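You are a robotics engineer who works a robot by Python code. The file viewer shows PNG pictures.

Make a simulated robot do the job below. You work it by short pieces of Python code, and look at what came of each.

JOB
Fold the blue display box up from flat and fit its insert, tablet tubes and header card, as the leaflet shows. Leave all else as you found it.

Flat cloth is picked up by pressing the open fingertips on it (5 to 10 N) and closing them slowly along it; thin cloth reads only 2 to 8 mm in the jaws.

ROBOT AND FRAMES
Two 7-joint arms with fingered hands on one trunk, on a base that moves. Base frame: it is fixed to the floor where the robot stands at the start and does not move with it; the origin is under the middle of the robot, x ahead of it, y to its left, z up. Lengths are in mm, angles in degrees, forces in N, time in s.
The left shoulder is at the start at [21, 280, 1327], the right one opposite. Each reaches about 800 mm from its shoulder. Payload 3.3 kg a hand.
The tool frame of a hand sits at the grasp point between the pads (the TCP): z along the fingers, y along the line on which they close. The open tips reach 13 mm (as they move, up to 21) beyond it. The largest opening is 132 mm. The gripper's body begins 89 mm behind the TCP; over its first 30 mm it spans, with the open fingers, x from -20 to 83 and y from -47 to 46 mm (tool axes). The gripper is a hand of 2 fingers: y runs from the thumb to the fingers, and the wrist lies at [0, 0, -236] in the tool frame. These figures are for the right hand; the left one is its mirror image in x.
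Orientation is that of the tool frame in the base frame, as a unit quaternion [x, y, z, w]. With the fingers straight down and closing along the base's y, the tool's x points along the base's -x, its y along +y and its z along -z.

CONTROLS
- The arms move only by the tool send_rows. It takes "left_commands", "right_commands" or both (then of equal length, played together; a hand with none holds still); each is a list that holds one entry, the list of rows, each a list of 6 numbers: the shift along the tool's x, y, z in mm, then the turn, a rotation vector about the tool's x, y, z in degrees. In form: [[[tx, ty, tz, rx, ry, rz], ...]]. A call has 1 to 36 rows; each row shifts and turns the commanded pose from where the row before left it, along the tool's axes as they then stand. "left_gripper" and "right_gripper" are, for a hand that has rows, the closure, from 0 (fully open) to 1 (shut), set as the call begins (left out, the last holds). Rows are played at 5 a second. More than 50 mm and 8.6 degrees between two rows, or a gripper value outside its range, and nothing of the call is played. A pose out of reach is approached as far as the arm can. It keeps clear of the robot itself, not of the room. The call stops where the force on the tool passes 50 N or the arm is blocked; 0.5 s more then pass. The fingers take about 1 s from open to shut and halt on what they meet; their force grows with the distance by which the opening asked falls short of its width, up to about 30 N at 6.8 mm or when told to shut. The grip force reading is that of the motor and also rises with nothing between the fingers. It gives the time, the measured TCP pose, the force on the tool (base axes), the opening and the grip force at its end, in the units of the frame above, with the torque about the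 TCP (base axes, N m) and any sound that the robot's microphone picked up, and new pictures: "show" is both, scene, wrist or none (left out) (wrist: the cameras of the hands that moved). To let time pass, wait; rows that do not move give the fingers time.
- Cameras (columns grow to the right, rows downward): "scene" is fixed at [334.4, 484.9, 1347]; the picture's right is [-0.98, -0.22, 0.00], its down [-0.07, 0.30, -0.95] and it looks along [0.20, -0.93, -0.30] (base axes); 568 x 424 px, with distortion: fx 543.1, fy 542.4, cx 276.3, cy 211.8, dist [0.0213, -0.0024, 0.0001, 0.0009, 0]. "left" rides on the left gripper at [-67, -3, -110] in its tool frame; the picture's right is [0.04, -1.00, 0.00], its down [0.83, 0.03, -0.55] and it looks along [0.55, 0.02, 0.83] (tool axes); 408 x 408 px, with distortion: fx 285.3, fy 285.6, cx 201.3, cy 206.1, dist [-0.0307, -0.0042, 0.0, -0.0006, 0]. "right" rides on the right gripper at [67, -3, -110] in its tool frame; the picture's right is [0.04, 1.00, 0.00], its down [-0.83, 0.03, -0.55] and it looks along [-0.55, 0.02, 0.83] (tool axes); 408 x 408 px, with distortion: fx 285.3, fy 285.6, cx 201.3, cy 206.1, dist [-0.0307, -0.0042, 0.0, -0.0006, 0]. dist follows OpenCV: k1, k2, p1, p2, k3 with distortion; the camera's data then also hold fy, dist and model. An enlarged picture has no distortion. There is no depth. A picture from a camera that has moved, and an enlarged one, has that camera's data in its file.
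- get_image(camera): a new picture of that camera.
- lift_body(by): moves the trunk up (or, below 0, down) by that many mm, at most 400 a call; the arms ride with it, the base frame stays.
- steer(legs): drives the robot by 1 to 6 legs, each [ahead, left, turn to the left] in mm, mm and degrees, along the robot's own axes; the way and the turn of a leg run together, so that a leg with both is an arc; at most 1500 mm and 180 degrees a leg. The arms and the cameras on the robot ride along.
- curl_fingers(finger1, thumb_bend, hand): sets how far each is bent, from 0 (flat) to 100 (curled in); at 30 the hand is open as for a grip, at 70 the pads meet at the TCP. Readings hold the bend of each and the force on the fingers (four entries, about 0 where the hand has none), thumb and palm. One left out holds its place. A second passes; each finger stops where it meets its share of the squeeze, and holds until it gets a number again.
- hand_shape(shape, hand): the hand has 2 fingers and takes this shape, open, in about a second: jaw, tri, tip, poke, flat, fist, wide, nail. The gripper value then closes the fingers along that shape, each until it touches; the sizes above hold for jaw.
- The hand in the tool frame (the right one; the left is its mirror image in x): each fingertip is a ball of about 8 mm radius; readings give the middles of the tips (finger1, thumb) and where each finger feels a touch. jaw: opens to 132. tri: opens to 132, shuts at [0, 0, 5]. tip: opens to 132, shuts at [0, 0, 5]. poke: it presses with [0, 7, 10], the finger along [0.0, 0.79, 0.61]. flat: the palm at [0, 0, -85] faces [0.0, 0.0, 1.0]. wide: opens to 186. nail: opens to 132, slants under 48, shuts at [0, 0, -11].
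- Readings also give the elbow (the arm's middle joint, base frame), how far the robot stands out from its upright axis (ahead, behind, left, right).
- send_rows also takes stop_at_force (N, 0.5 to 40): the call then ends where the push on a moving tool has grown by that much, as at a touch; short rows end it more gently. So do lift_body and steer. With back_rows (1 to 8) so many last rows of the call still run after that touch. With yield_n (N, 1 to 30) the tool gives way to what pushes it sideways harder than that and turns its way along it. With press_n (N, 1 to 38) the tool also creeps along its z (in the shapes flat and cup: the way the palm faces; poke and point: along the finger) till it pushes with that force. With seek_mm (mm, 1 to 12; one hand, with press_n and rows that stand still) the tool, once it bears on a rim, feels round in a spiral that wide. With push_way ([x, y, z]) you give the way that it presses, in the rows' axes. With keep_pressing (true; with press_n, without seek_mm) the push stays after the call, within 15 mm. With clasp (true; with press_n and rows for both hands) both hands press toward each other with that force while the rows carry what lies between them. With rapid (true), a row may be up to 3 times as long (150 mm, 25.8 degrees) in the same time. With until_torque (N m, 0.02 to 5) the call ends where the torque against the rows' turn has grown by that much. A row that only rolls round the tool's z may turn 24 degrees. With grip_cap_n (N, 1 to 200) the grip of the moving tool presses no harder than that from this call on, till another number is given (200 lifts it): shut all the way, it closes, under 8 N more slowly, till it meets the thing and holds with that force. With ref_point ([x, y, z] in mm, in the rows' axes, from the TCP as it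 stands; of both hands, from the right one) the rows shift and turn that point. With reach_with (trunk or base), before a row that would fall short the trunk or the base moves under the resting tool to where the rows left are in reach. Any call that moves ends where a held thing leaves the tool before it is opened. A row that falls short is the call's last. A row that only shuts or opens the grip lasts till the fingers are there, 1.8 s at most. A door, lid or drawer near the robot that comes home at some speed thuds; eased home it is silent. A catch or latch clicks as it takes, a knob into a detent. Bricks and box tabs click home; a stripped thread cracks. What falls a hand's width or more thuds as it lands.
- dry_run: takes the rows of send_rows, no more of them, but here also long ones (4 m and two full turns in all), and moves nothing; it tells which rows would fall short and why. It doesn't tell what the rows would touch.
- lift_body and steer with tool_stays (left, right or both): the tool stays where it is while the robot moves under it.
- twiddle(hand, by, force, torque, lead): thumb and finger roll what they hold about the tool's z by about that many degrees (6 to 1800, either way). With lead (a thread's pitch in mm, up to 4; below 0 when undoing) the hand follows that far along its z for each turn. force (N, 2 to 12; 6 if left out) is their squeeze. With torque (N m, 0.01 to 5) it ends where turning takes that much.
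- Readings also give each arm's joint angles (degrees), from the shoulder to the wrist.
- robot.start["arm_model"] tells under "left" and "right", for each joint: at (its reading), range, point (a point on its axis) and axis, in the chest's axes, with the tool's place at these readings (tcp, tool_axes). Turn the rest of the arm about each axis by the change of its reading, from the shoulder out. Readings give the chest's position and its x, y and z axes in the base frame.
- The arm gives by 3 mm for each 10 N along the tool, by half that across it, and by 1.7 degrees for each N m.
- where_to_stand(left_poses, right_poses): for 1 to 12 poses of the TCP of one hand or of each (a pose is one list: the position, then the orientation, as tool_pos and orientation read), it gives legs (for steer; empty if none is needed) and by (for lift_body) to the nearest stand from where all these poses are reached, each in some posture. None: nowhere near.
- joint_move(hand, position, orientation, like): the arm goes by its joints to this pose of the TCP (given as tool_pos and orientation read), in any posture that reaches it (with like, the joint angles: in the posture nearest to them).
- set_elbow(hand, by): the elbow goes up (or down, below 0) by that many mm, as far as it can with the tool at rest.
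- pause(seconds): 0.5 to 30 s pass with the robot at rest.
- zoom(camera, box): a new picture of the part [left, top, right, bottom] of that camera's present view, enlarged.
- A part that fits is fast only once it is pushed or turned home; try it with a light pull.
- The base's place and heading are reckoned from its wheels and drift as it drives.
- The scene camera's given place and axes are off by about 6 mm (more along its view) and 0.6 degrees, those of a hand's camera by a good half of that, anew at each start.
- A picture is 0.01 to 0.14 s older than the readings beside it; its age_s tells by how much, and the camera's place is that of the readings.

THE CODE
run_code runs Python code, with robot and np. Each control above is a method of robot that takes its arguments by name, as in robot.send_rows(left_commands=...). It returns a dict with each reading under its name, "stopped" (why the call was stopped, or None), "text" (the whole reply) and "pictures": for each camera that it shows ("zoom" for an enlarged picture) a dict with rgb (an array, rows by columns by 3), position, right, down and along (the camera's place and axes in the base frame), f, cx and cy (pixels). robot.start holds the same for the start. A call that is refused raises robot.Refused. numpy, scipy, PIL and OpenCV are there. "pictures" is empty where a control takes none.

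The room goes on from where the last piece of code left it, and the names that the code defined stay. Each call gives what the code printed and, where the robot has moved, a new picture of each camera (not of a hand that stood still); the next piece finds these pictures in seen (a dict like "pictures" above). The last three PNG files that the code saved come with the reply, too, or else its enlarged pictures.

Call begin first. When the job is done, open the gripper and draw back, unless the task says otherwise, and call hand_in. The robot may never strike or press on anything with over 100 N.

Request:
begin()

```text
The code runs in /workdir/runs/start0.
t: 0.0
left_tool_pos: [283.5, -19.6, 1187.2]
left_orientation: [0.0, 1.0, 0.001, 0.0]
left_force: [0.3, 0.6, 0.3]
left_wrist_torque: [0.01, 0.0, 0.02]
left_grip_width: 131.9
left_finger_force: 0.0
left_shape: jaw
left_bend: [30.0, 30.0]
left_finger forces: [0.1, 0.1, 0.0, 0.0, 0.0, 0.0]
left_fingertips: [[0.6, 74.3, 5.7], [0.2, -74.7, 4.7]]
left_joint angles: [125.3, -11.9, -89.7, 88.6, -82.9, 34.3, -77.2]
left_elbow: [248.6, 191.2, 1487.1]
right_tool_pos: [138.5, -615.6, 1164.8]
right_orientation: [0.0, 1.0, 0.001, -0.001]
right_force: [0.9, 0.6, 0.4]
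right_wrist_torque: [-0.01, 0.01, 0.03]
right_grip_width: 131.8
right_finger_force: 0.1
right_shape: jaw
right_bend: [30.0, 30.0]
right_finger forces: [0.1, 0.0, 0.1, 0.0, 0.1, 0.0]
right_fingertips: [[0.2, 74.2, 5.3], [-0.1, -74.5, 5.1]]
right_joint angles: [32.6, 129.1, -39.8, 106.3, -79.3, 30.5, -4.4]
right_elbow: [-52.4, -517.6, 1480.6]
trunk travel left (down, up): [-608.0, 153.0]
robot x, y, heading: [2.2, 1.8, -0.0]
stands out: [375.0, 280.0, 338.0, 699.0]
chest position: [4.5, -3.1, 1325.1]
chest axes: [[1.0, 0.0, -0.0063], [0.0, 1.0, 0.0028], [0.0063, -0.0028, 1.0]]
at 0 s; pictures: scene, right, left
```

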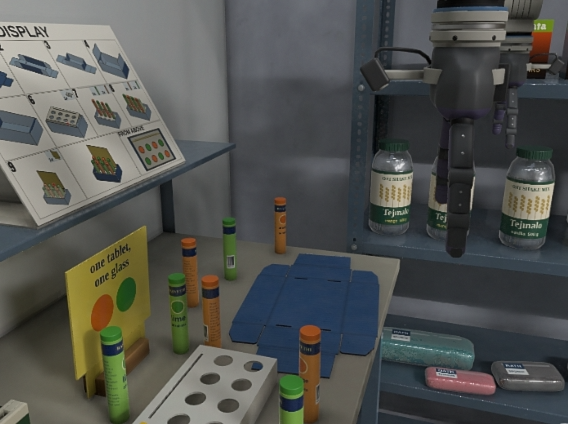

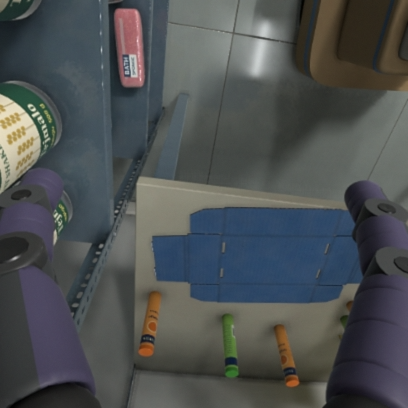

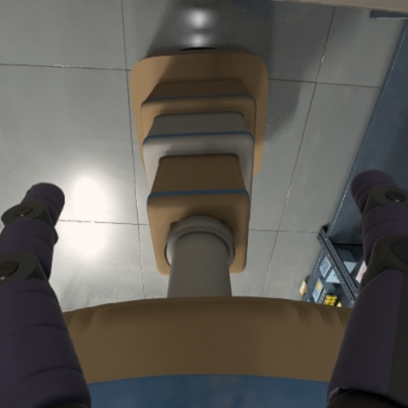

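```python
import json
print({k:(v if k not in ('pictures','text') else None) for k,v in robot.start.items()})
from PIL import Image
def save(p,name,scale=1):
    im=Image.fromarray(p['rgb'] if isinstance(p,dict) else p)
    if scale!=1: im=im.resize((int(im.width*scale),int(im.height*scale)),Image.LANCZOS)
    im.save(name)
z=robot.zoom(camera='scene',box=[0,15,200,230]); save(z['pictures']['zoom'],'a.png'); print(z['pictures']['zoom']['rgb'].shape)
z=robot.zoom(camera='scene',box=[50,180,410,424]); save(z['pictures']['zoom'],'b.png')
print({k:v for k,v in z['pictures']['zoom'].items() if k!='rgb'})
print({k:v for k,v in robot.start['pictures']['scene'].items() if k!='rgb'})
```

```text
{'stopped': None, 'text': None, 't': 0.0, 'left_tool_pos': [283.5, -19.6, 1187.2], 'left_orientation': [0.0, 1.0, 0.001, 0.0], 'left_force': [0.3, 0.6, 0.3], 'left_wrist_torque': [0.01, 0.0, 0.02], 'left_grip_width': 131.9, 'left_finger_force': 0.0, 'left_shape': 'jaw', 'left_bend': [30.0, 30.0], 'left_finger forces': [0.1, 0.1, 0.0, 0.0, 0.0, 0.0], 'left_fingertips': [[0.6, 74.3, 5.7], [0.2, -74.7, 4.7]], 'left_joint angles': [125.3, -11.9, -89.7, 88.6, -82.9, 34.3, -77.2], 'left_elbow': [248.6, 191.2, 1487.1], 'right_tool_pos': [138.5, -615.6, 1164.8], 'right_orientation': [0.0, 1.0, 0.001, -0.001], 'right_force': [0.9, 0.6, 0.4], 'right_wrist_torque': [-0.01, 0.01, 0.03], 'right_grip_width': 131.8, 'right_finger_force': 0.1, 'right_shape': 'jaw', 'right_bend': [30.0, 30.0], 'right_finger forces': [0.1, 0.0, 0.1, 0.0, 0.1, 0.0], 'right_fingertips': [[0.2, 74.2, 5.3], [-0.1, -74.5, 5.1]], 'right_joint angles': [32.6, 129.1, -39.8, 106.3, -79.3, 30.5, -4.4], 'right_elbow': [-52.4, -517.6, 1480.6], 'trunk travel left (down, up)': [-608.0, 153.0], 'robot x, y, heading': [2.2, 1.8, -0.0], 'stands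 out': [375.0, 280.0, 338.0, 699.0], 'chest position': [4.5, -3.1, 1325.1], 'chest axes': [[1.0, 0.0, -0.0063], [0.0, 1.0, 0.0028], [0.0063, -0.0028, 1.0]], 'pictures': None, 'arm_model': {'left': {'at': [125.3, -11.92, -89.71, 88.6, -82.87, 34.27, -77.16], 'range': [[-66.0, 170.0], [-23.0, 147.0], [-147.0, 147.0], [2.0, 144.0], [-84.0, 84.0], [-115.0, 115.0], [-172.0, 172.0]], 'point': [[17.4, 217.9, 0.3], [17.4, 283.9, 0.1], [87.1, 266.0, 49.7], [244.8, 196.6, 162.2], [237.4, -3.3, 158.7], [276.7, -12.5, 100.6], [277.1, -12.7, 45.6]], 'axis': [[0.0, -1.0, 0.0028], [-0.5794, 0.0023, 0.815], [-0.7975, 0.2049, -0.5675], [0.5786, -0.0072, -0.8156], [-0.8014, 0.181, -0.5701], [0.2223, 0.975, -0.003], [-0.0075, 0.0048, 1.0]], 'slides': [False, False, False, False, False, False, False], 'tcp': [278.5, -13.6, -135.7], 'tool_axes': [[-1.0, 0.0001, -0.0075], [0.0001, 1.0, -0.0048], [0.0075, -0.0048, -1.0]]}, 'right': {'at': [32.61, 129.14, -39.82, 106.35, -79.35, 30.51, -4.41], 'range': [[-66.0, 170.0], [-23.0, 147.0], [-147.0, 147.0], [2.0, 144.0], [-84.0, 84.0], [-115.0, 115.0], [-172.0, 172.0]], 'point': [[17.4, -210.4, 1.5], [17.4, -276.5, 1.7], [-12.4, -344.1, 48.3], [-56.1, -513.4, 156.9], [134.8, -571.3, 141.4], [132.4, -607.4, 80.6], [132.8, -607.6, 25.6]], 'axis': [[0.0, -1.0, 0.0028], [-0.8413, -0.0015, -0.5406], [-0.3412, -0.7741, 0.5332], [0.2167, 0.4872, 0.846], [-0.07, -0.8566, 0.5112], [0.997, -0.077, 0.0075], [0.0071, -0.0047, -1.0]], 'slides': [False, False, False, False, False, False, False], 'tcp': [134.1, -608.5, -155.8], 'tool_axes': [[-1.0, 0.0, -0.0071], [0.0, 1.0, -0.0047], [0.0071, -0.0047, -1.0]]}}}
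(421, 568, 3)
{'position': array([ 334.4,  484.9, 1347. ]), 'right': array([-0.9766, -0.2152,  0.    ]), 'down': array([-0.0656,  0.2979, -0.9523]), 'along': array([ 0.205, -0.93 , -0.305]), 'f': 858.9, 'cx': 356.9, 'cy': 80.9, 'age_s': 0.032}
{'position': array([ 334.4,  484.9, 1347. ]), 'right': array([-0.9766, -0.2152,  0.    ]), 'down': array([-0.0656,  0.2979, -0.9523]), 'along': array([ 0.205, -0.93 , -0.305]), 'f': 543.1, 'cx': 276.3, 'cy': 211.8, 'fy': 542.4, 'dist': array([ 0.0213, -0.0024,  0.0001,  0.0009,  0.    ]), 'model': 'radial', 'age_s': 0.032}
at 0 s; pictures: a.png, b.png
```

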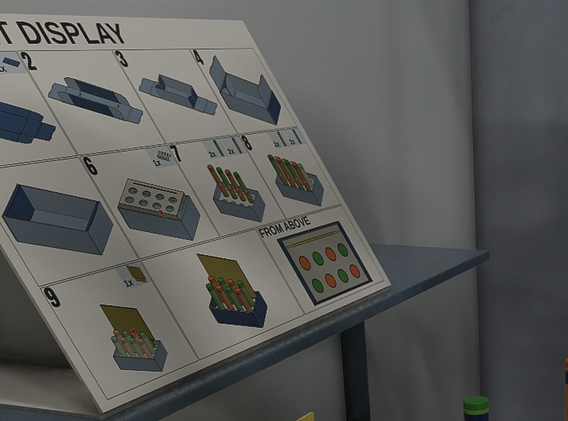

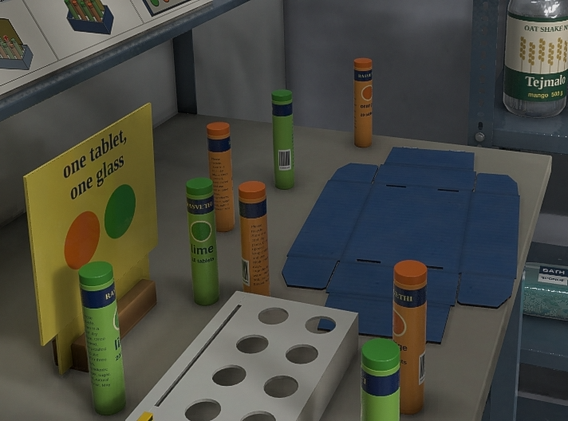

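```python
for i,b in enumerate([[0,35,130,110],[0,85,160,160],[0,125,185,225]]):
    z=robot.zoom(camera='scene',box=b); save(z['pictures']['zoom'],f'a{i}.png',1.7)
```

```text
at 0 s; pictures: a0.png, a1.png, a2.png
```

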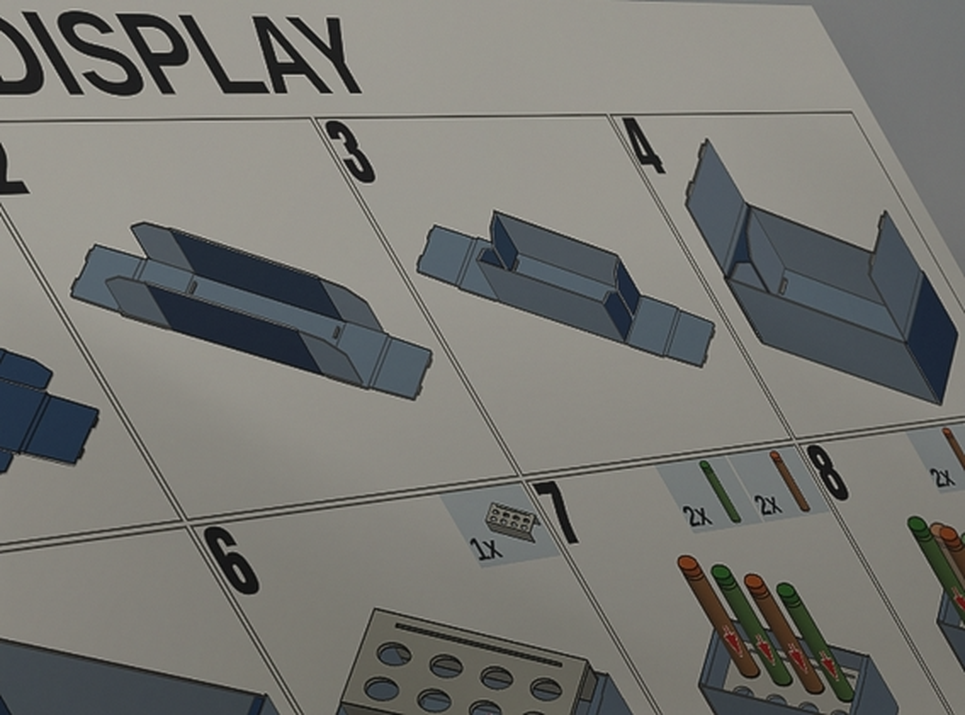

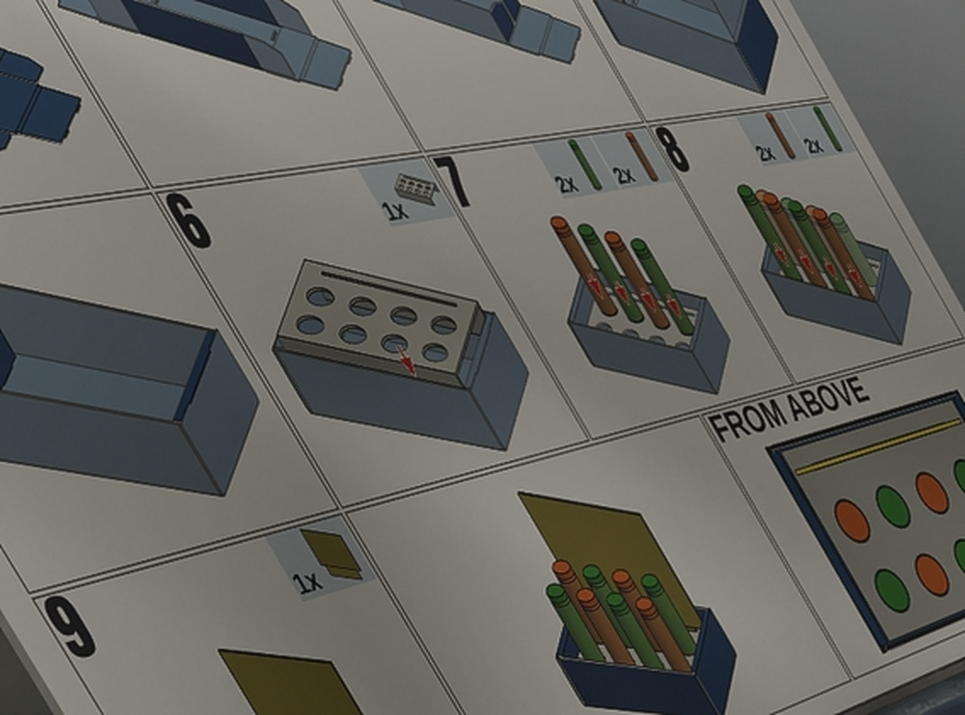

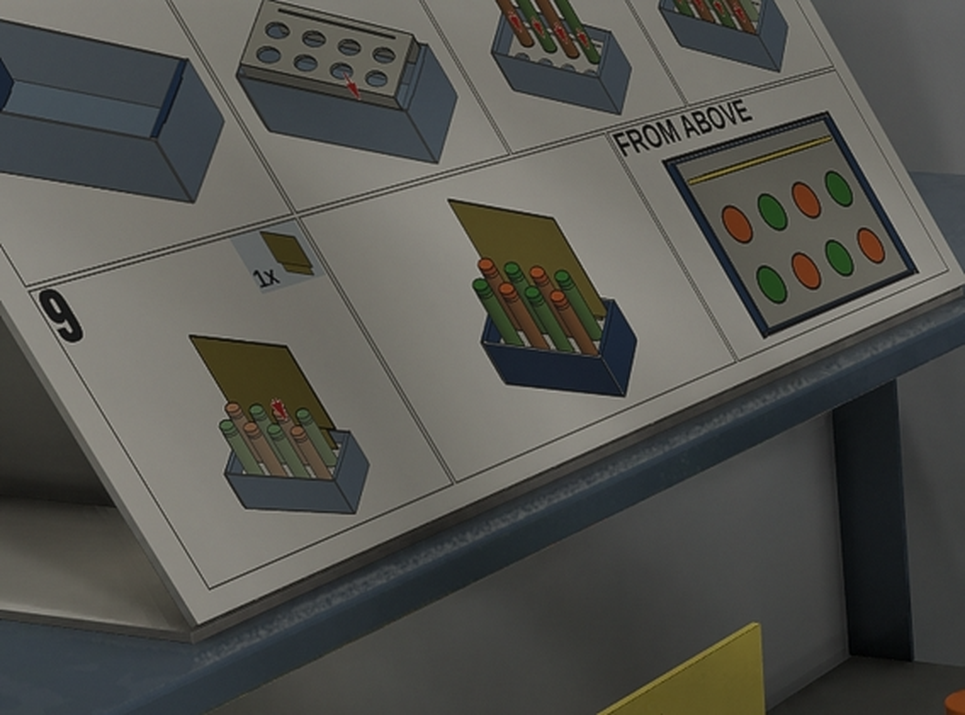

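```python
import cv2
from scipy.spatial.transform import Rotation as Rot, Slerp
from PIL import ImageDraw
np.set_printoptions(precision=1,suppress=True,linewidth=160)
def ray(p,uv):
    K=np.array([[p['f'],0,p['cx']],[0,p.get('fy',p['f']),p['cy']],[0,0,1.]])
    d=p.get('dist',None)
    xy=cv2.undistortPoints(np.array([[uv]],float),K,np.array(d,float) if d is not None else None)[0,0]
    v=xy[0]*np.array(p['right'])+xy[1]*np.array(p['down'])+np.array(p['along'])
    return np.array(p['position'],float),v/np.linalg.norm(v)
def onz(p,uv,z):
    o,v=ray(p,uv); return o+v*(z-o[2])/v[2]
def onplane(p,uv,p0,n):
    o,v=ray(p,uv); return o+v*np.dot(np.array(p0)-o,n)/np.dot(v,n)
def tri(*obs):
    A=np.zeros((3,3));b=np.zeros(3);R=[]
    for p,uv in obs:
        o,v=ray(p,uv);M=np.eye(3)-np.outer(v,v);A+=M;b+=M@o;R.append((o,M))
    x=np.linalg.solve(A,b)
    return x,np.array([np.linalg.norm(M@(x-o)) for o,M in R])
def proj(p,X):
    X=np.atleast_2d(np.array(X,float))-np.array(p['position'])
    c=np.stack([X@np.array(p['right']),X@np.array(p['down']),X@np.array(p['along'])],1)
    K=np.array([[p['f'],0,p['cx']],[0,p.get('fy',p['f']),p['cy']],[0,0,1.]])
    d=p.get('dist',np.zeros(5))
    return cv2.projectPoints(c,np.zeros(3),np.zeros(3),K,np.array(d,float))[0][:,0]
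S0=robot.start['pictures']['scene'];R0=robot.start['pictures']['right']
print(R0['position'])
for a,b in [((399,260),(137,177)),((299,253),(153,281)),((350,257),(152,236)),((279,252),(155,294))]:
    print(tri((S0,a),(R0,b)))
save(S0,'a.png',2);save(R0,'b.png',2.5)
```

```text
[  70.7 -619.3 1274.4]
(array([ 302.9, -719. ,  851.1]), array([5.8, 5.8]))
(array([ 540.6, -702.7,  857.8]), array([0.2, 0.2]))
(array([ 418.1, -698.2,  859.1]), array([1.8, 1.8]))
(array([ 588.3, -701.7,  855.1]), array([1.9, 1.9]))
at 0 s; pictures: a.png, b.png
```

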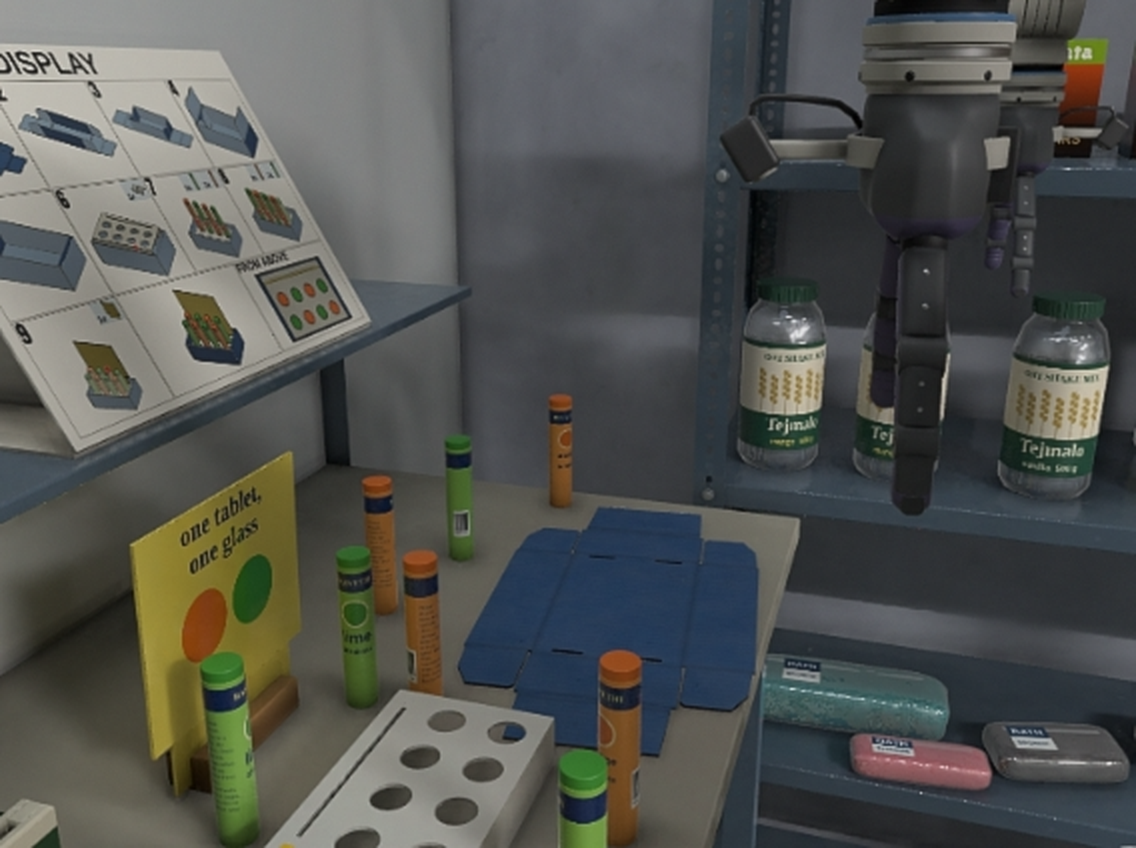

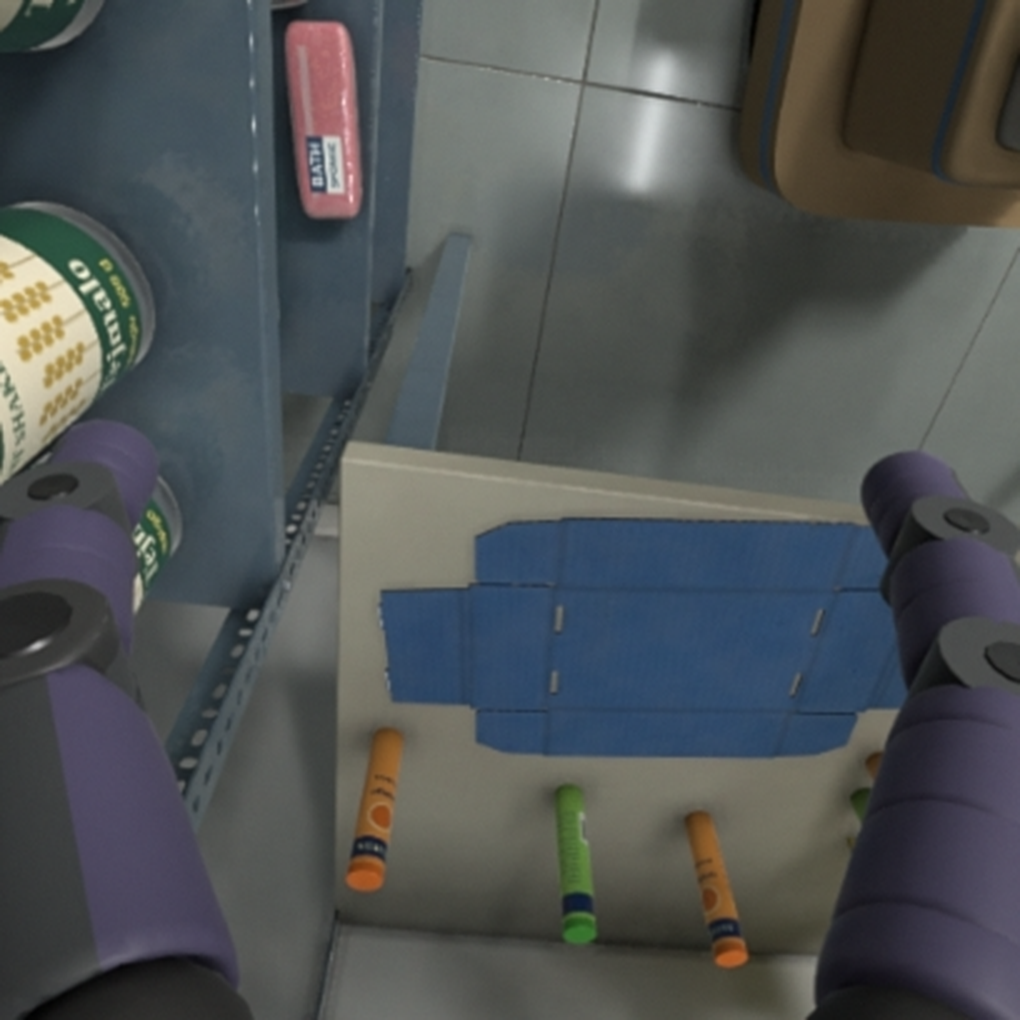

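```python
def ortho(p,z,x0,x1,y0,y1,s=1.5,grid=50):
    # view from above: up=+x, left=+y
    W=int((y1-y0)*s);H=int((x1-x0)*s)
    ys=y1-(np.arange(W)+.5)/s; xs=x1-(np.arange(H)+.5)/s
    Y,X=np.meshgrid(ys,xs)
    P=np.stack([X.ravel(),Y.ravel(),np.full(X.size,z)],1)-np.array(p['position'])
    c=np.stack([P@np.array(p['right']),P@np.array(p['down']),P@np.array(p['along'])],1)
    a=c[:,0]/c[:,2];b=c[:,1]/c[:,2];r2=a*a+b*b
    d=p.get('dist',np.zeros(5))
    k=1+d[0]*r2+d[1]*r2*r2
    u=(a*k+2*d[2]*a*b+d[3]*(r2+2*a*a))*p['f']+p['cx'];v=(b*k+d[2]*(r2+2*b*b)+2*d[3]*a*b)*p.get('fy',p['f'])+p['cy']
    bad=(c[:,2]<=0)|(r2>3);u[bad]=-10;v[bad]=-10
    im=cv2.remap(p['rgb'],u.reshape(H,W).astype('f4'),v.reshape(H,W).astype('f4'),cv2.INTER_CUBIC)
    im=Image.fromarray(im);dr=ImageDraw.Draw(im,'RGBA')
    if grid:
        for x in range(int(np.ceil(x0/grid))*grid,int(x1)+1,grid):
            dr.line([(0,(x1-x)*s),(W,(x1-x)*s)],fill=(255,255,255,60));dr.text((2,(x1-x)*s),str(x),fill=(255,255,0))
        for y in range(int(np.ceil(y0/grid))*grid,int(y1)+1,grid):
            dr.line([((y1-y)*s,0),((y1-y)*s,H)],fill=(255,255,255,60));dr.text(((y1-y)*s+2,2),str(y),fill=(255,255,0))
    return np.array(im)
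save(ortho(S0,857,200,950,-850,300,1.0,100),'a.png')
save(ortho(R0,857,200,950,-850,300,1.0,100),'b.png')
ST=dict(robot.start)
def upd(r):
    for k,v in r.items():
        if k not in('pictures',): ST[k]=v
    return r
def pose(h): return np.array(ST[h+'_tool_pos'],float),Rot.from_quat(ST[h+'_orientation'])
def ori(z,y=None,x=None):
    z=np.array(z,float);z/=np.linalg.norm(z)
    if y is not None:
        y=np.array(y,float);y-=z*(y@z);y/=np.linalg.norm(y);x=np.cross(y,z)
    else:
        x=np.array(x,float);x-=z*(x@z);x/=np.linalg.norm(x);y=np.cross(z,x)
    return Rot.from_matrix(np.stack([x,y,z],1))
def down(yaw=0): return Rot.from_euler('z',yaw,degrees=True)*ori([0,0,-1],[0,1,0])
def interp(p0,R0_,wps,step=30,astep=7):
    out=[]
    for w in wps:
        p1=np.array(w[0],float) if w[0] is not None else p0;R1=w[1] if len(w)>1 and w[1] is not None else R0_
        n=max(1,int(np.ceil(np.linalg.norm(p1-p0)/step)),int(np.ceil(np.degrees((R0_.inv()*R1).magnitude())/astep)))
        if len(w)>2: n=w[2]
        rv=(R0_.inv()*R1).as_rotvec()
        for i in range(1,n+1): out.append((p0+(p1-p0)*i/n,R0_*Rot.from_rotvec(rv*i/n)))
        p0,R0_=p1,R1
    return out
def torows(p0,R0_,poses):
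    rows=[]
    for p,R in poses:
        rows.append([float(v) for v in list(R0_.inv().apply(p-p0))+list(np.degrees((R0_.inv()*R).as_rotvec()))]);p0,R0_=p,R
    return rows
def rep(r,hs=('left','right')):
    s='t=%.1f stop=%s'%(r.get('t',0),r.get('stopped'))
    for h in hs:
        if h+'_tool_pos' in r:
            p,R=pose(h);M=R.as_matrix()
            s+='\n %s p=%s z=%s y=%s F=%s w=%.1f gf=%.1f J=%s elb=%s'%(h,p,np.round(M[:,2],2).tolist(),np.round(M[:,1],2).tolist(),r.get(h+'_force'),r.get(h+'_grip_width',-1),r.get(h+'_finger_force',-1),[int(round(a)) for a in r.get(h+'_joint angles',[])],[int(a) for a in r.get(h+'_elbow',[])])
    known=('t:','left_','right_','trunk travel','robot x','stands out','chest','at ')
    ex=[l for l in r['text'].split('\n') if l.strip() and not l.startswith(known)]
    if ex: s+='\n  !! '+' | '.join(ex)
    print(s)
def go(left=None,right=None,step=30,astep=7,lg=None,rg=None,quiet=False,dry=False,hold=0,**kw):
    rows={}
    for h,w in(('left',left),('right',right)):
        if w is None: continue
        p,R=pose(h);rows[h]=torows(p,R,interp(p,R,w,step,astep))
    n=max(len(v) for v in rows.values())+hold
    for h in rows: rows[h]+= [[0.]*6]*(n-len(rows[h]))
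    for i in range(0,n,36):
        a=dict(kw)
        for h in rows: a[h+'_commands']=[rows[h][i:i+36]]
        if dry:
            r=robot.dry_run(**a);print(r['text']);return r
        if lg is not None:a['left_gripper']=lg
        if rg is not None:a['right_gripper']=rg
        r=upd(robot.send_rows(**a))
        if r['stopped']:break
    if not quiet or r['stopped']: rep(r,list(rows))
    return r
for b in [(137,177),(135,365)]: print(onz(R0,b,857))
```

```text
[ 293.3 -715.7  857. ]
[ 891.1 -773.3  857. ]
at 0 s; pictures: a.png, b.png
```

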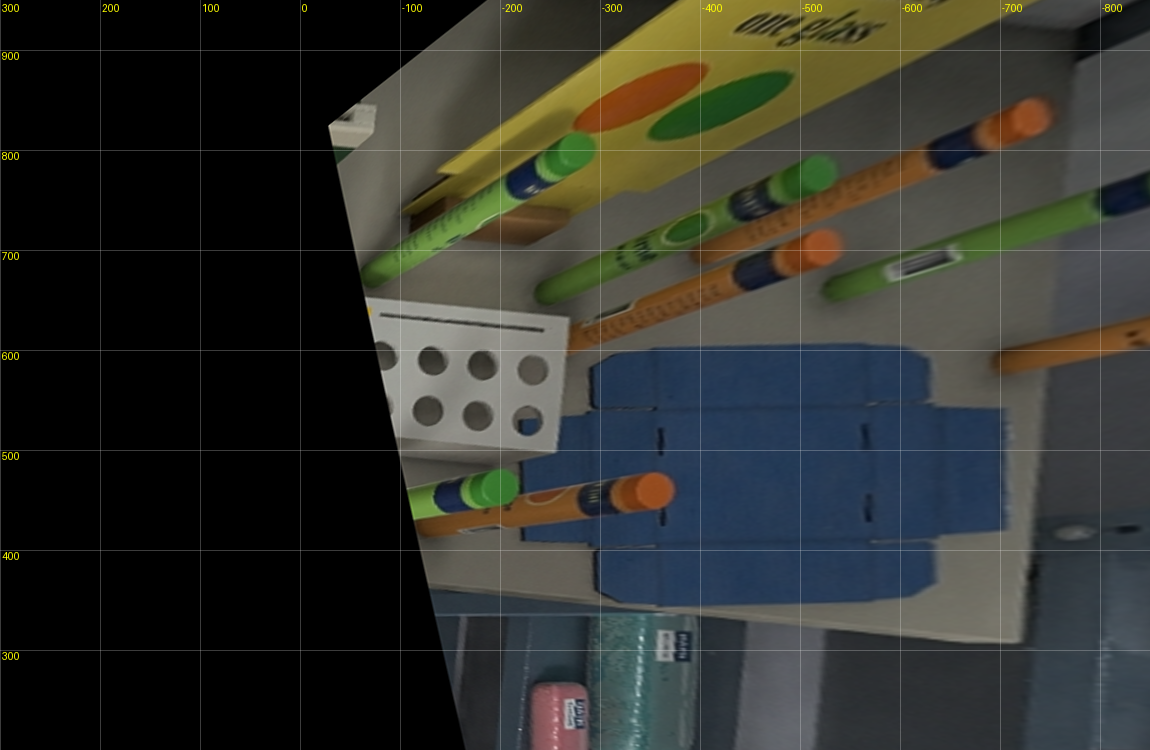

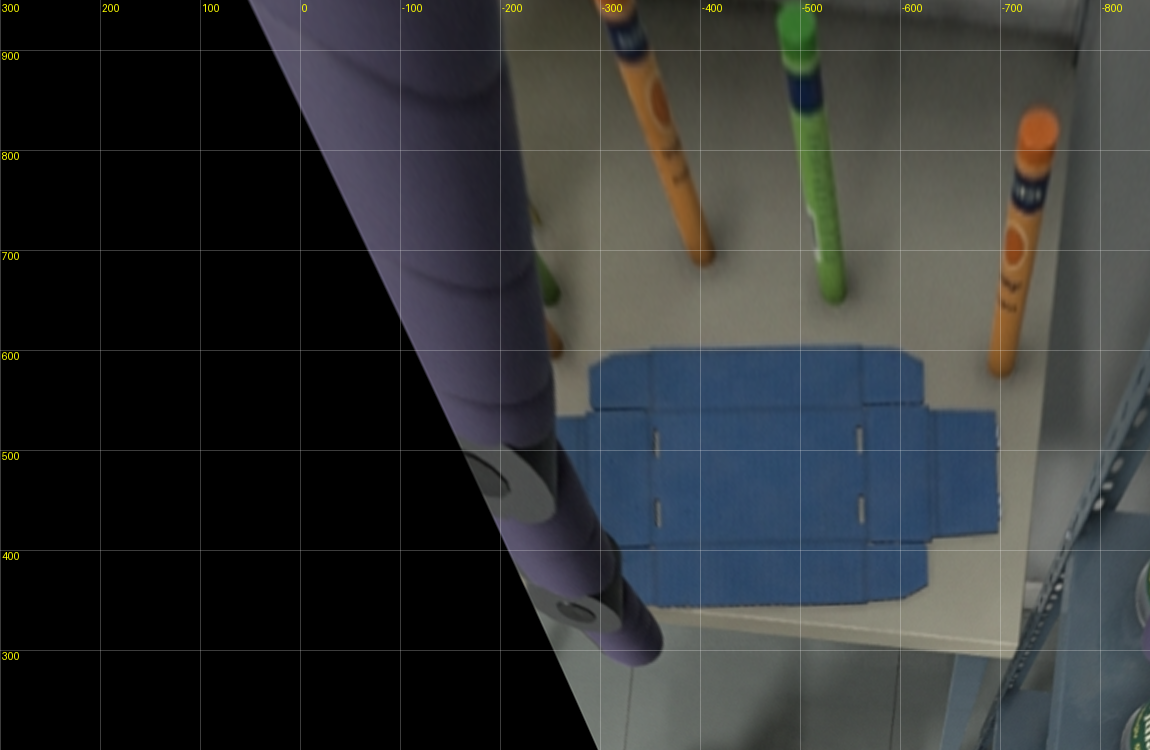

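```python
print(onplane(S0,(235,144),[0,-770,0],[0,1,0]),onplane(S0,(185,163),[0,-300,0],[0,1,0]))
go(left=[([283,-20,1200],down(90)),([283,-20,1200],down(175))],dry=True,astep=8)
go(left=[([283,-20,1200],down(-90)),([283,-20,1200],down(-175))],dry=True,astep=8)
```

```text
[ 713.8 -770.  1101.5] [ 654.1 -300.  1160. ]
every row is in reach
left fingertips at the last pose, as now bent (base frame): [[275.0, -93.0, 1196.0], [288.0, 56.0, 1196.0]]
left hand would fall short: row 18, 19, 20, 21, 22, 23 (row 18: the arm would meet the robot's body; short by 0.0 mm and 6.0 degrees; another posture of the arm reaches the last pose; with reach_with the robot looks for a place from which the rows are in reach)
left fingertips at the last pose, as now bent (base frame): [[288.0, -93.0, 1196.0], [275.0, 56.0, 1196.0]]
at 0 s; pictures: scene
```

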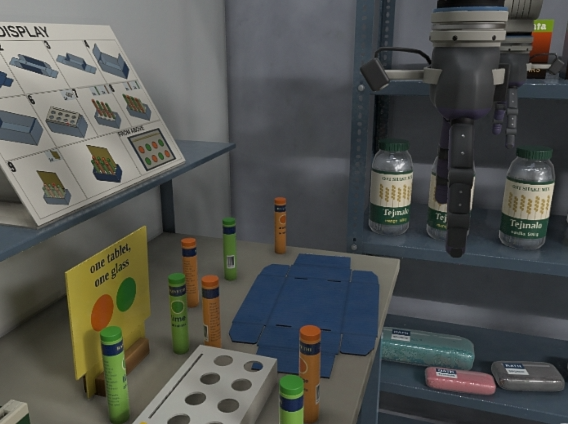

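```python
r=go(left=[([283,-20,1200],down(90))],astep=8,show='wrist');L1=r['pictures']['left']
r=go(left=[([330,-20,1200],down(175))],astep=8,show='wrist');L2=r['pictures']['left']
save(L1,'a.png',2);save(L2,'b.png',2.5)
save(ortho(L2,857,200,1050,-600,600,1.0,100),'c.png')
```

```text
t=3.5 stop=None
 left p=[ 282.   -19.5 1200.7] z=[-0.0, -0.0, -1.0] y=[-1.0, 0.01, -0.0] F=[0.0, -0.1, 0.7] w=131.9 gf=0.1 J=[134, -11, -97, 91, -71, 43, 16] elb=[223, 198, 1519]
  !! left joints allow a turn about the tool's z of: [220.0, -160.0]
t=6.9 stop=None
 left p=[ 330.1  -19.8 1199.5] z=[-0.0, 0.0, -1.0] y=[-0.08, -1.0, -0.0] F=[0.1, -0.2, -1.2] w=131.9 gf=0.0 J=[142, -15, -118, 84, -48, 54, 103] elb=[200, 178, 1536]
  !! left joints allow a turn about the tool's z of: [30.0, 0.0]
at 7 s; pictures: scene, left, a.png, b.png, c.png
```

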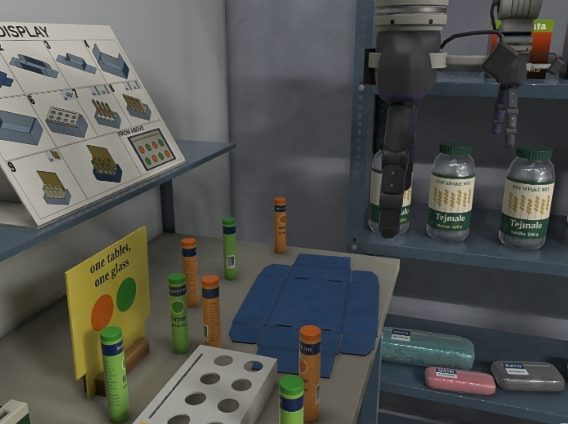

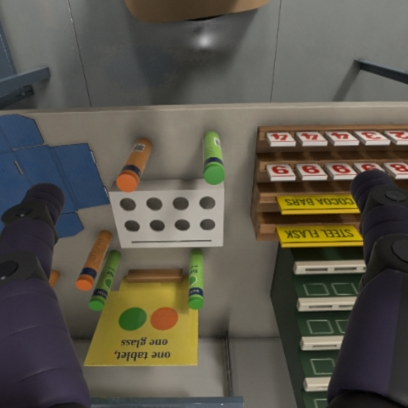

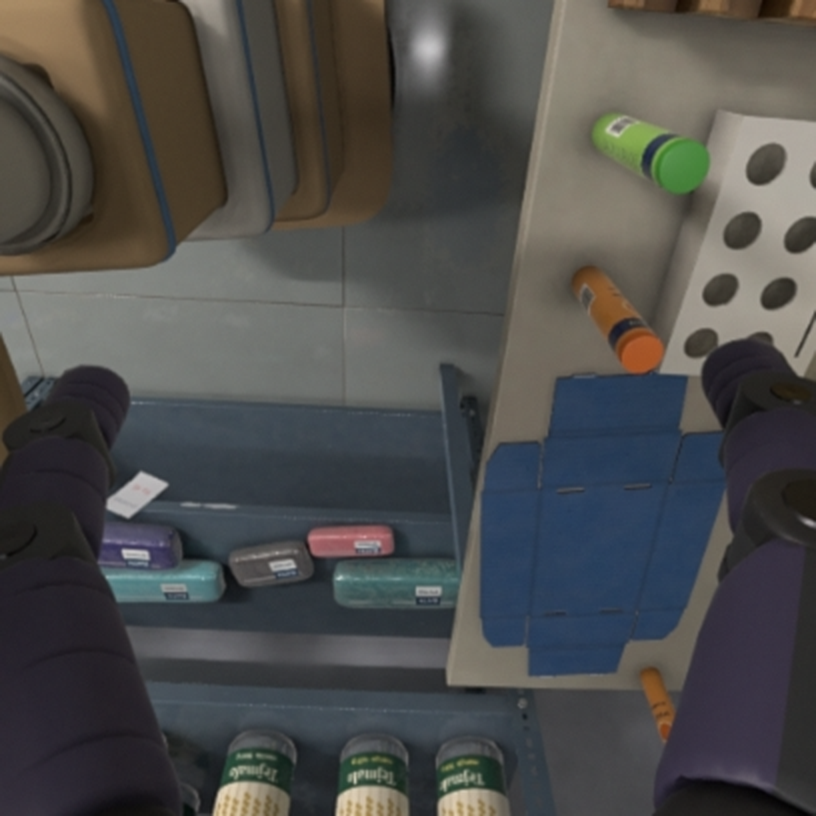

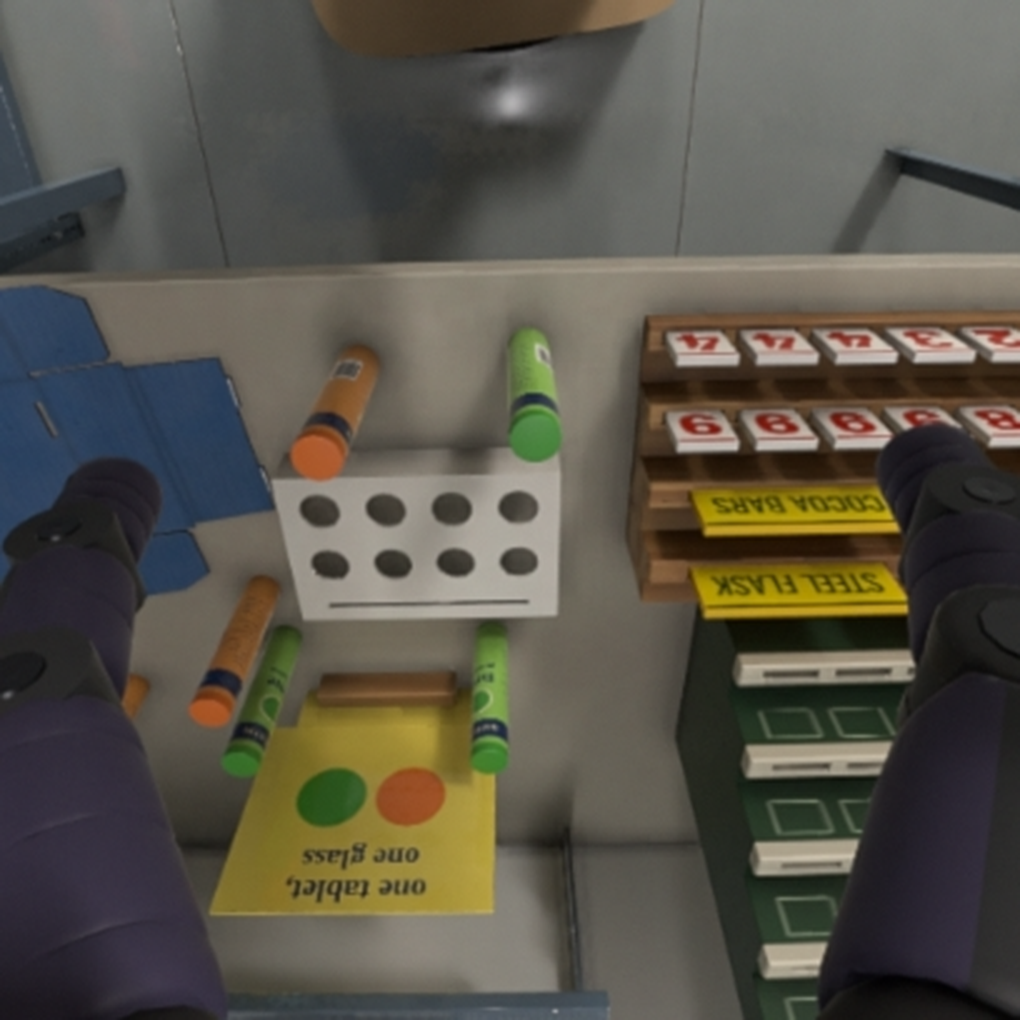

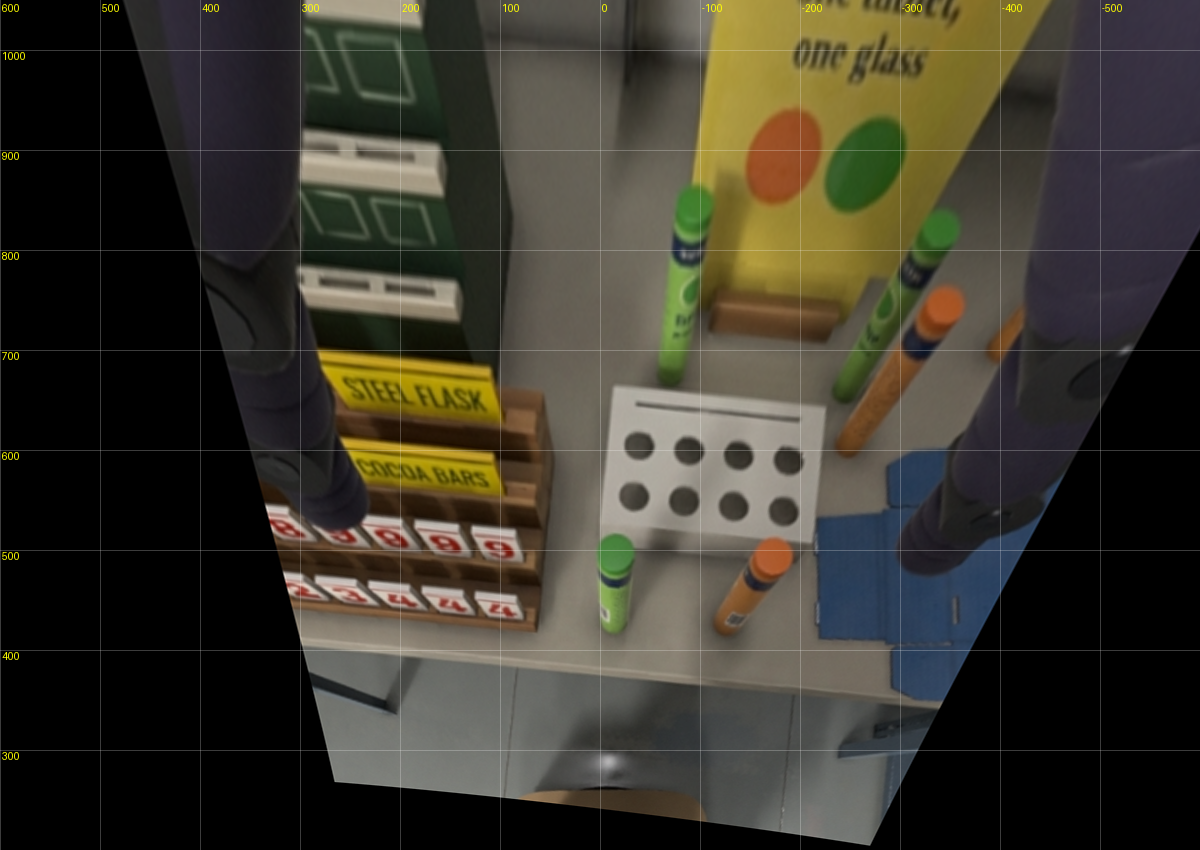

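```python
r=go(right=[([200,-500,1165],down(0)),([220,-430,1165],down(-80))],astep=8,show='wrist');R1=r['pictures']['right']
save(R1,'a.png',2.5)
go(left=[([400,-100,1260],ori([0.5,-0.2,-0.85],[0,-1,0]))],dry=True)
```

```text
t=10.4 stop=None
 right p=[ 219.1 -428.7 1164.3] z=[0.0, -0.0, -1.0] y=[0.98, 0.17, 0.0] F=[0.8, -0.6, 0.1] w=131.8 gf=0.1 J=[8, 128, 4, 138, -67, 33, 133] elb=[22, -510, 1514]
  !! right joints allow a turn about the tool's z of: [40.0, -300.0]
left hand would fall short: row 4, 5 (row 4: the arm would meet the robot's body; short by 19.0 mm and 5.0 degrees; no clear posture reaches the last pose from here; it does with the base -71.0 mm ahead and -71.0 to the left; it does with the tool turned by [-10.0, -10.0, -4.0] degrees about the base axes; with reach_with the robot looks for a place from which the rows are in reach)
left fingertips at the last pose, as now bent (base frame): [[395.0, -174.0, 1269.0], [410.0, -28.0, 1243.0]]
at 10 s; pictures: scene, right, a.png
```

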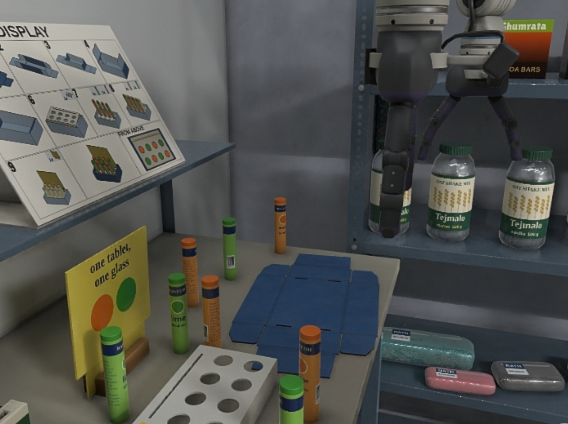

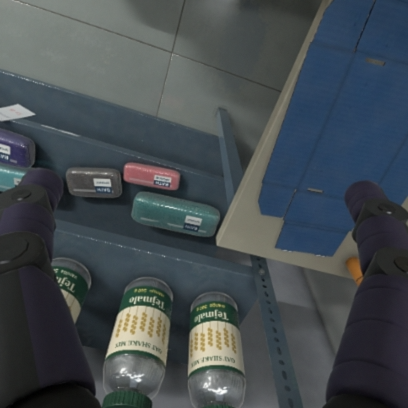

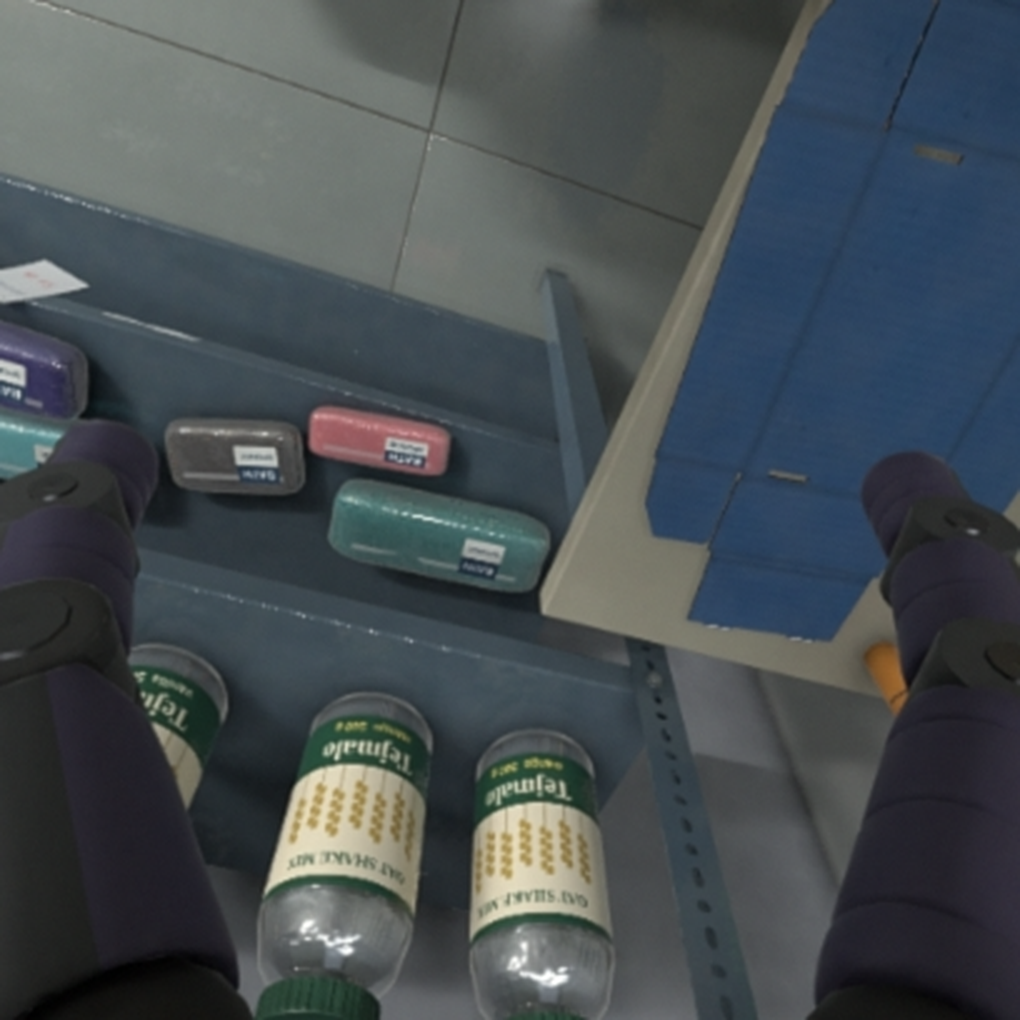

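```python
print('bolt',tri((S0,(354,247)),(R1,(262,272)),(L1,(261,352))))
for uv in [(55,222),(150,243),(250,266)]: print(onz(R1,uv,865))
for uv in [(380,253),(470,262),(565,273)]: print(onz(S0,uv,865))
print('corner',tri((S0,(399.5,259.5)),(R1,(216.5,244.5)),(L1,(223.5,342)),(R0,(137,183))))
z=robot.zoom(camera='scene',box=[220,245,390,385]); save(z['pictures']['zoom'],'a.png',2)
z=robot.zoom(camera='right',box=[230,130,380,280]); save(z['pictures']['zoom'],'b.png',2)
```

```text
bolt (array([ 418.6, -762.9,  863. ]), array([3.7, 0. , 3.7]))
[  11.3 -718.8  865. ]
[ 185.  -731.5  865. ]
[ 388.2 -749.7  865. ]
[ 352.1 -726.9  865. ]
[ 152.8 -716.3  865. ]
[ -37.5 -697.8  865. ]
corner (array([ 309.4, -717.4,  855.9]), array([2.7, 1.8, 4.7, 3.7]))
at 10 s; pictures: a.png, b.png
```

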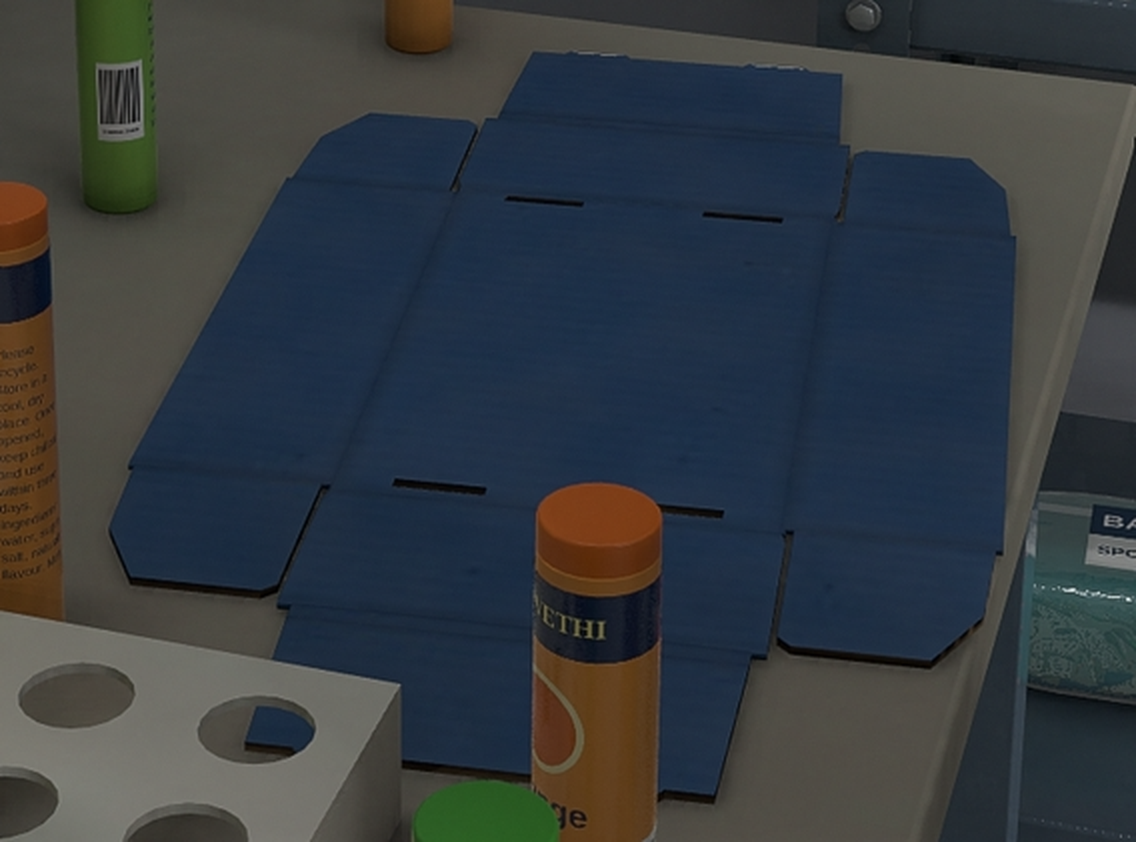

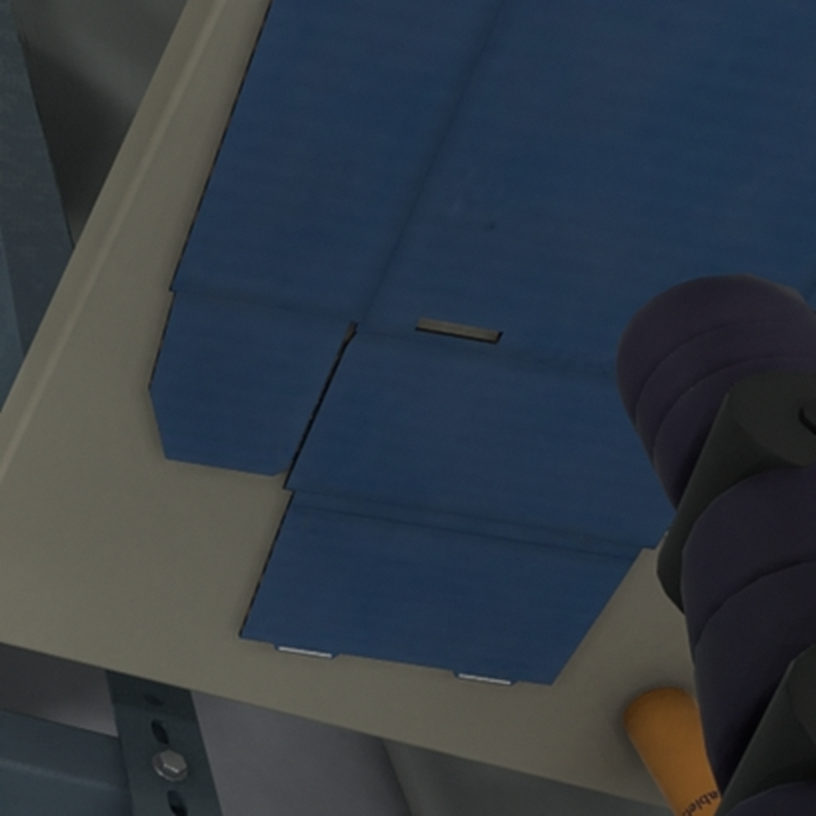

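```python
r=go(left=[([300,-20,1170],down(80))],astep=8)
ims=[]
def snap():
    z=robot.zoom(camera='scene',box=[340,70,560,300]);a=z['pictures']['zoom']['rgb'];ims.append(cv2.resize(a,(400,418),interpolation=cv2.INTER_AREA))
for sh,g in [('jaw',0.6),('jaw',1),('nail',0.7),('nail',1),('poke',None),('flat',None),('tip',1),('fist',None)]:
    r=upd(robot.hand_shape(shape=sh,hand='left'))
    if g is not None: r=upd(robot.send_rows(left_commands=[[[0]*6]*3],left_gripper=g))
    print(sh,g,r['left_fingertips'],r['left_bend'],r['left_grip_width'])
    snap()
save(np.vstack([np.hstack(ims[:4]),np.hstack(ims[4:])]),'a.png')
r=upd(robot.hand_shape(shape='jaw',hand='left'))
```

```text
t=13.3 stop=None
 left p=[ 299.4  -20.  1169.6] z=[-0.0, -0.0, -1.0] y=[-0.98, 0.17, 0.0] F=[0.8, 0.0, -0.7] w=131.9 gf=0.0 J=[146, -16, -121, 95, -34, 48, 21] elb=[189, 178, 1545]
  !! left joints allow a turn about the tool's z of: [30.0, -170.0]
jaw 0.6 [[0.0, 33.8, 5.3], [-0.5, -35.5, 4.8]] [54.0, 54.0] 52.7
jaw 1 [[0.0, 4.9, 5.0], [0.8, -33.6, 4.7]] [71.0, 55.0] 20.7
nail 0.7 [[0.3, 28.9, -11.0], [0.3, -28.4, -11.0]] [62.0, 46.0] 39.7
nail 1 [[0.2, 3.4, -11.4], [0.2, -60.3, 4.6]] [76.0, 37.0] 52.0
poke None [[0.4, 10.1, -29.6], [-0.6, 3.3, 6.6]] [80.0, 85.0] 0.0
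flat None [[0.1, 30.0, 15.9], [0.4, 19.8, 3.2]] [53.0, 70.0] 0.0
tip 1 [[0.5, 4.5, 5.7], [0.5, -31.1, 4.5]] [71.0, 57.0] 18.3
fist None [[-0.3, 0.2, 7.9], [-0.5, -6.5, 2.3]] [72.0, 69.0] 0.0
at 47 s; pictures: scene, left, a.png
```

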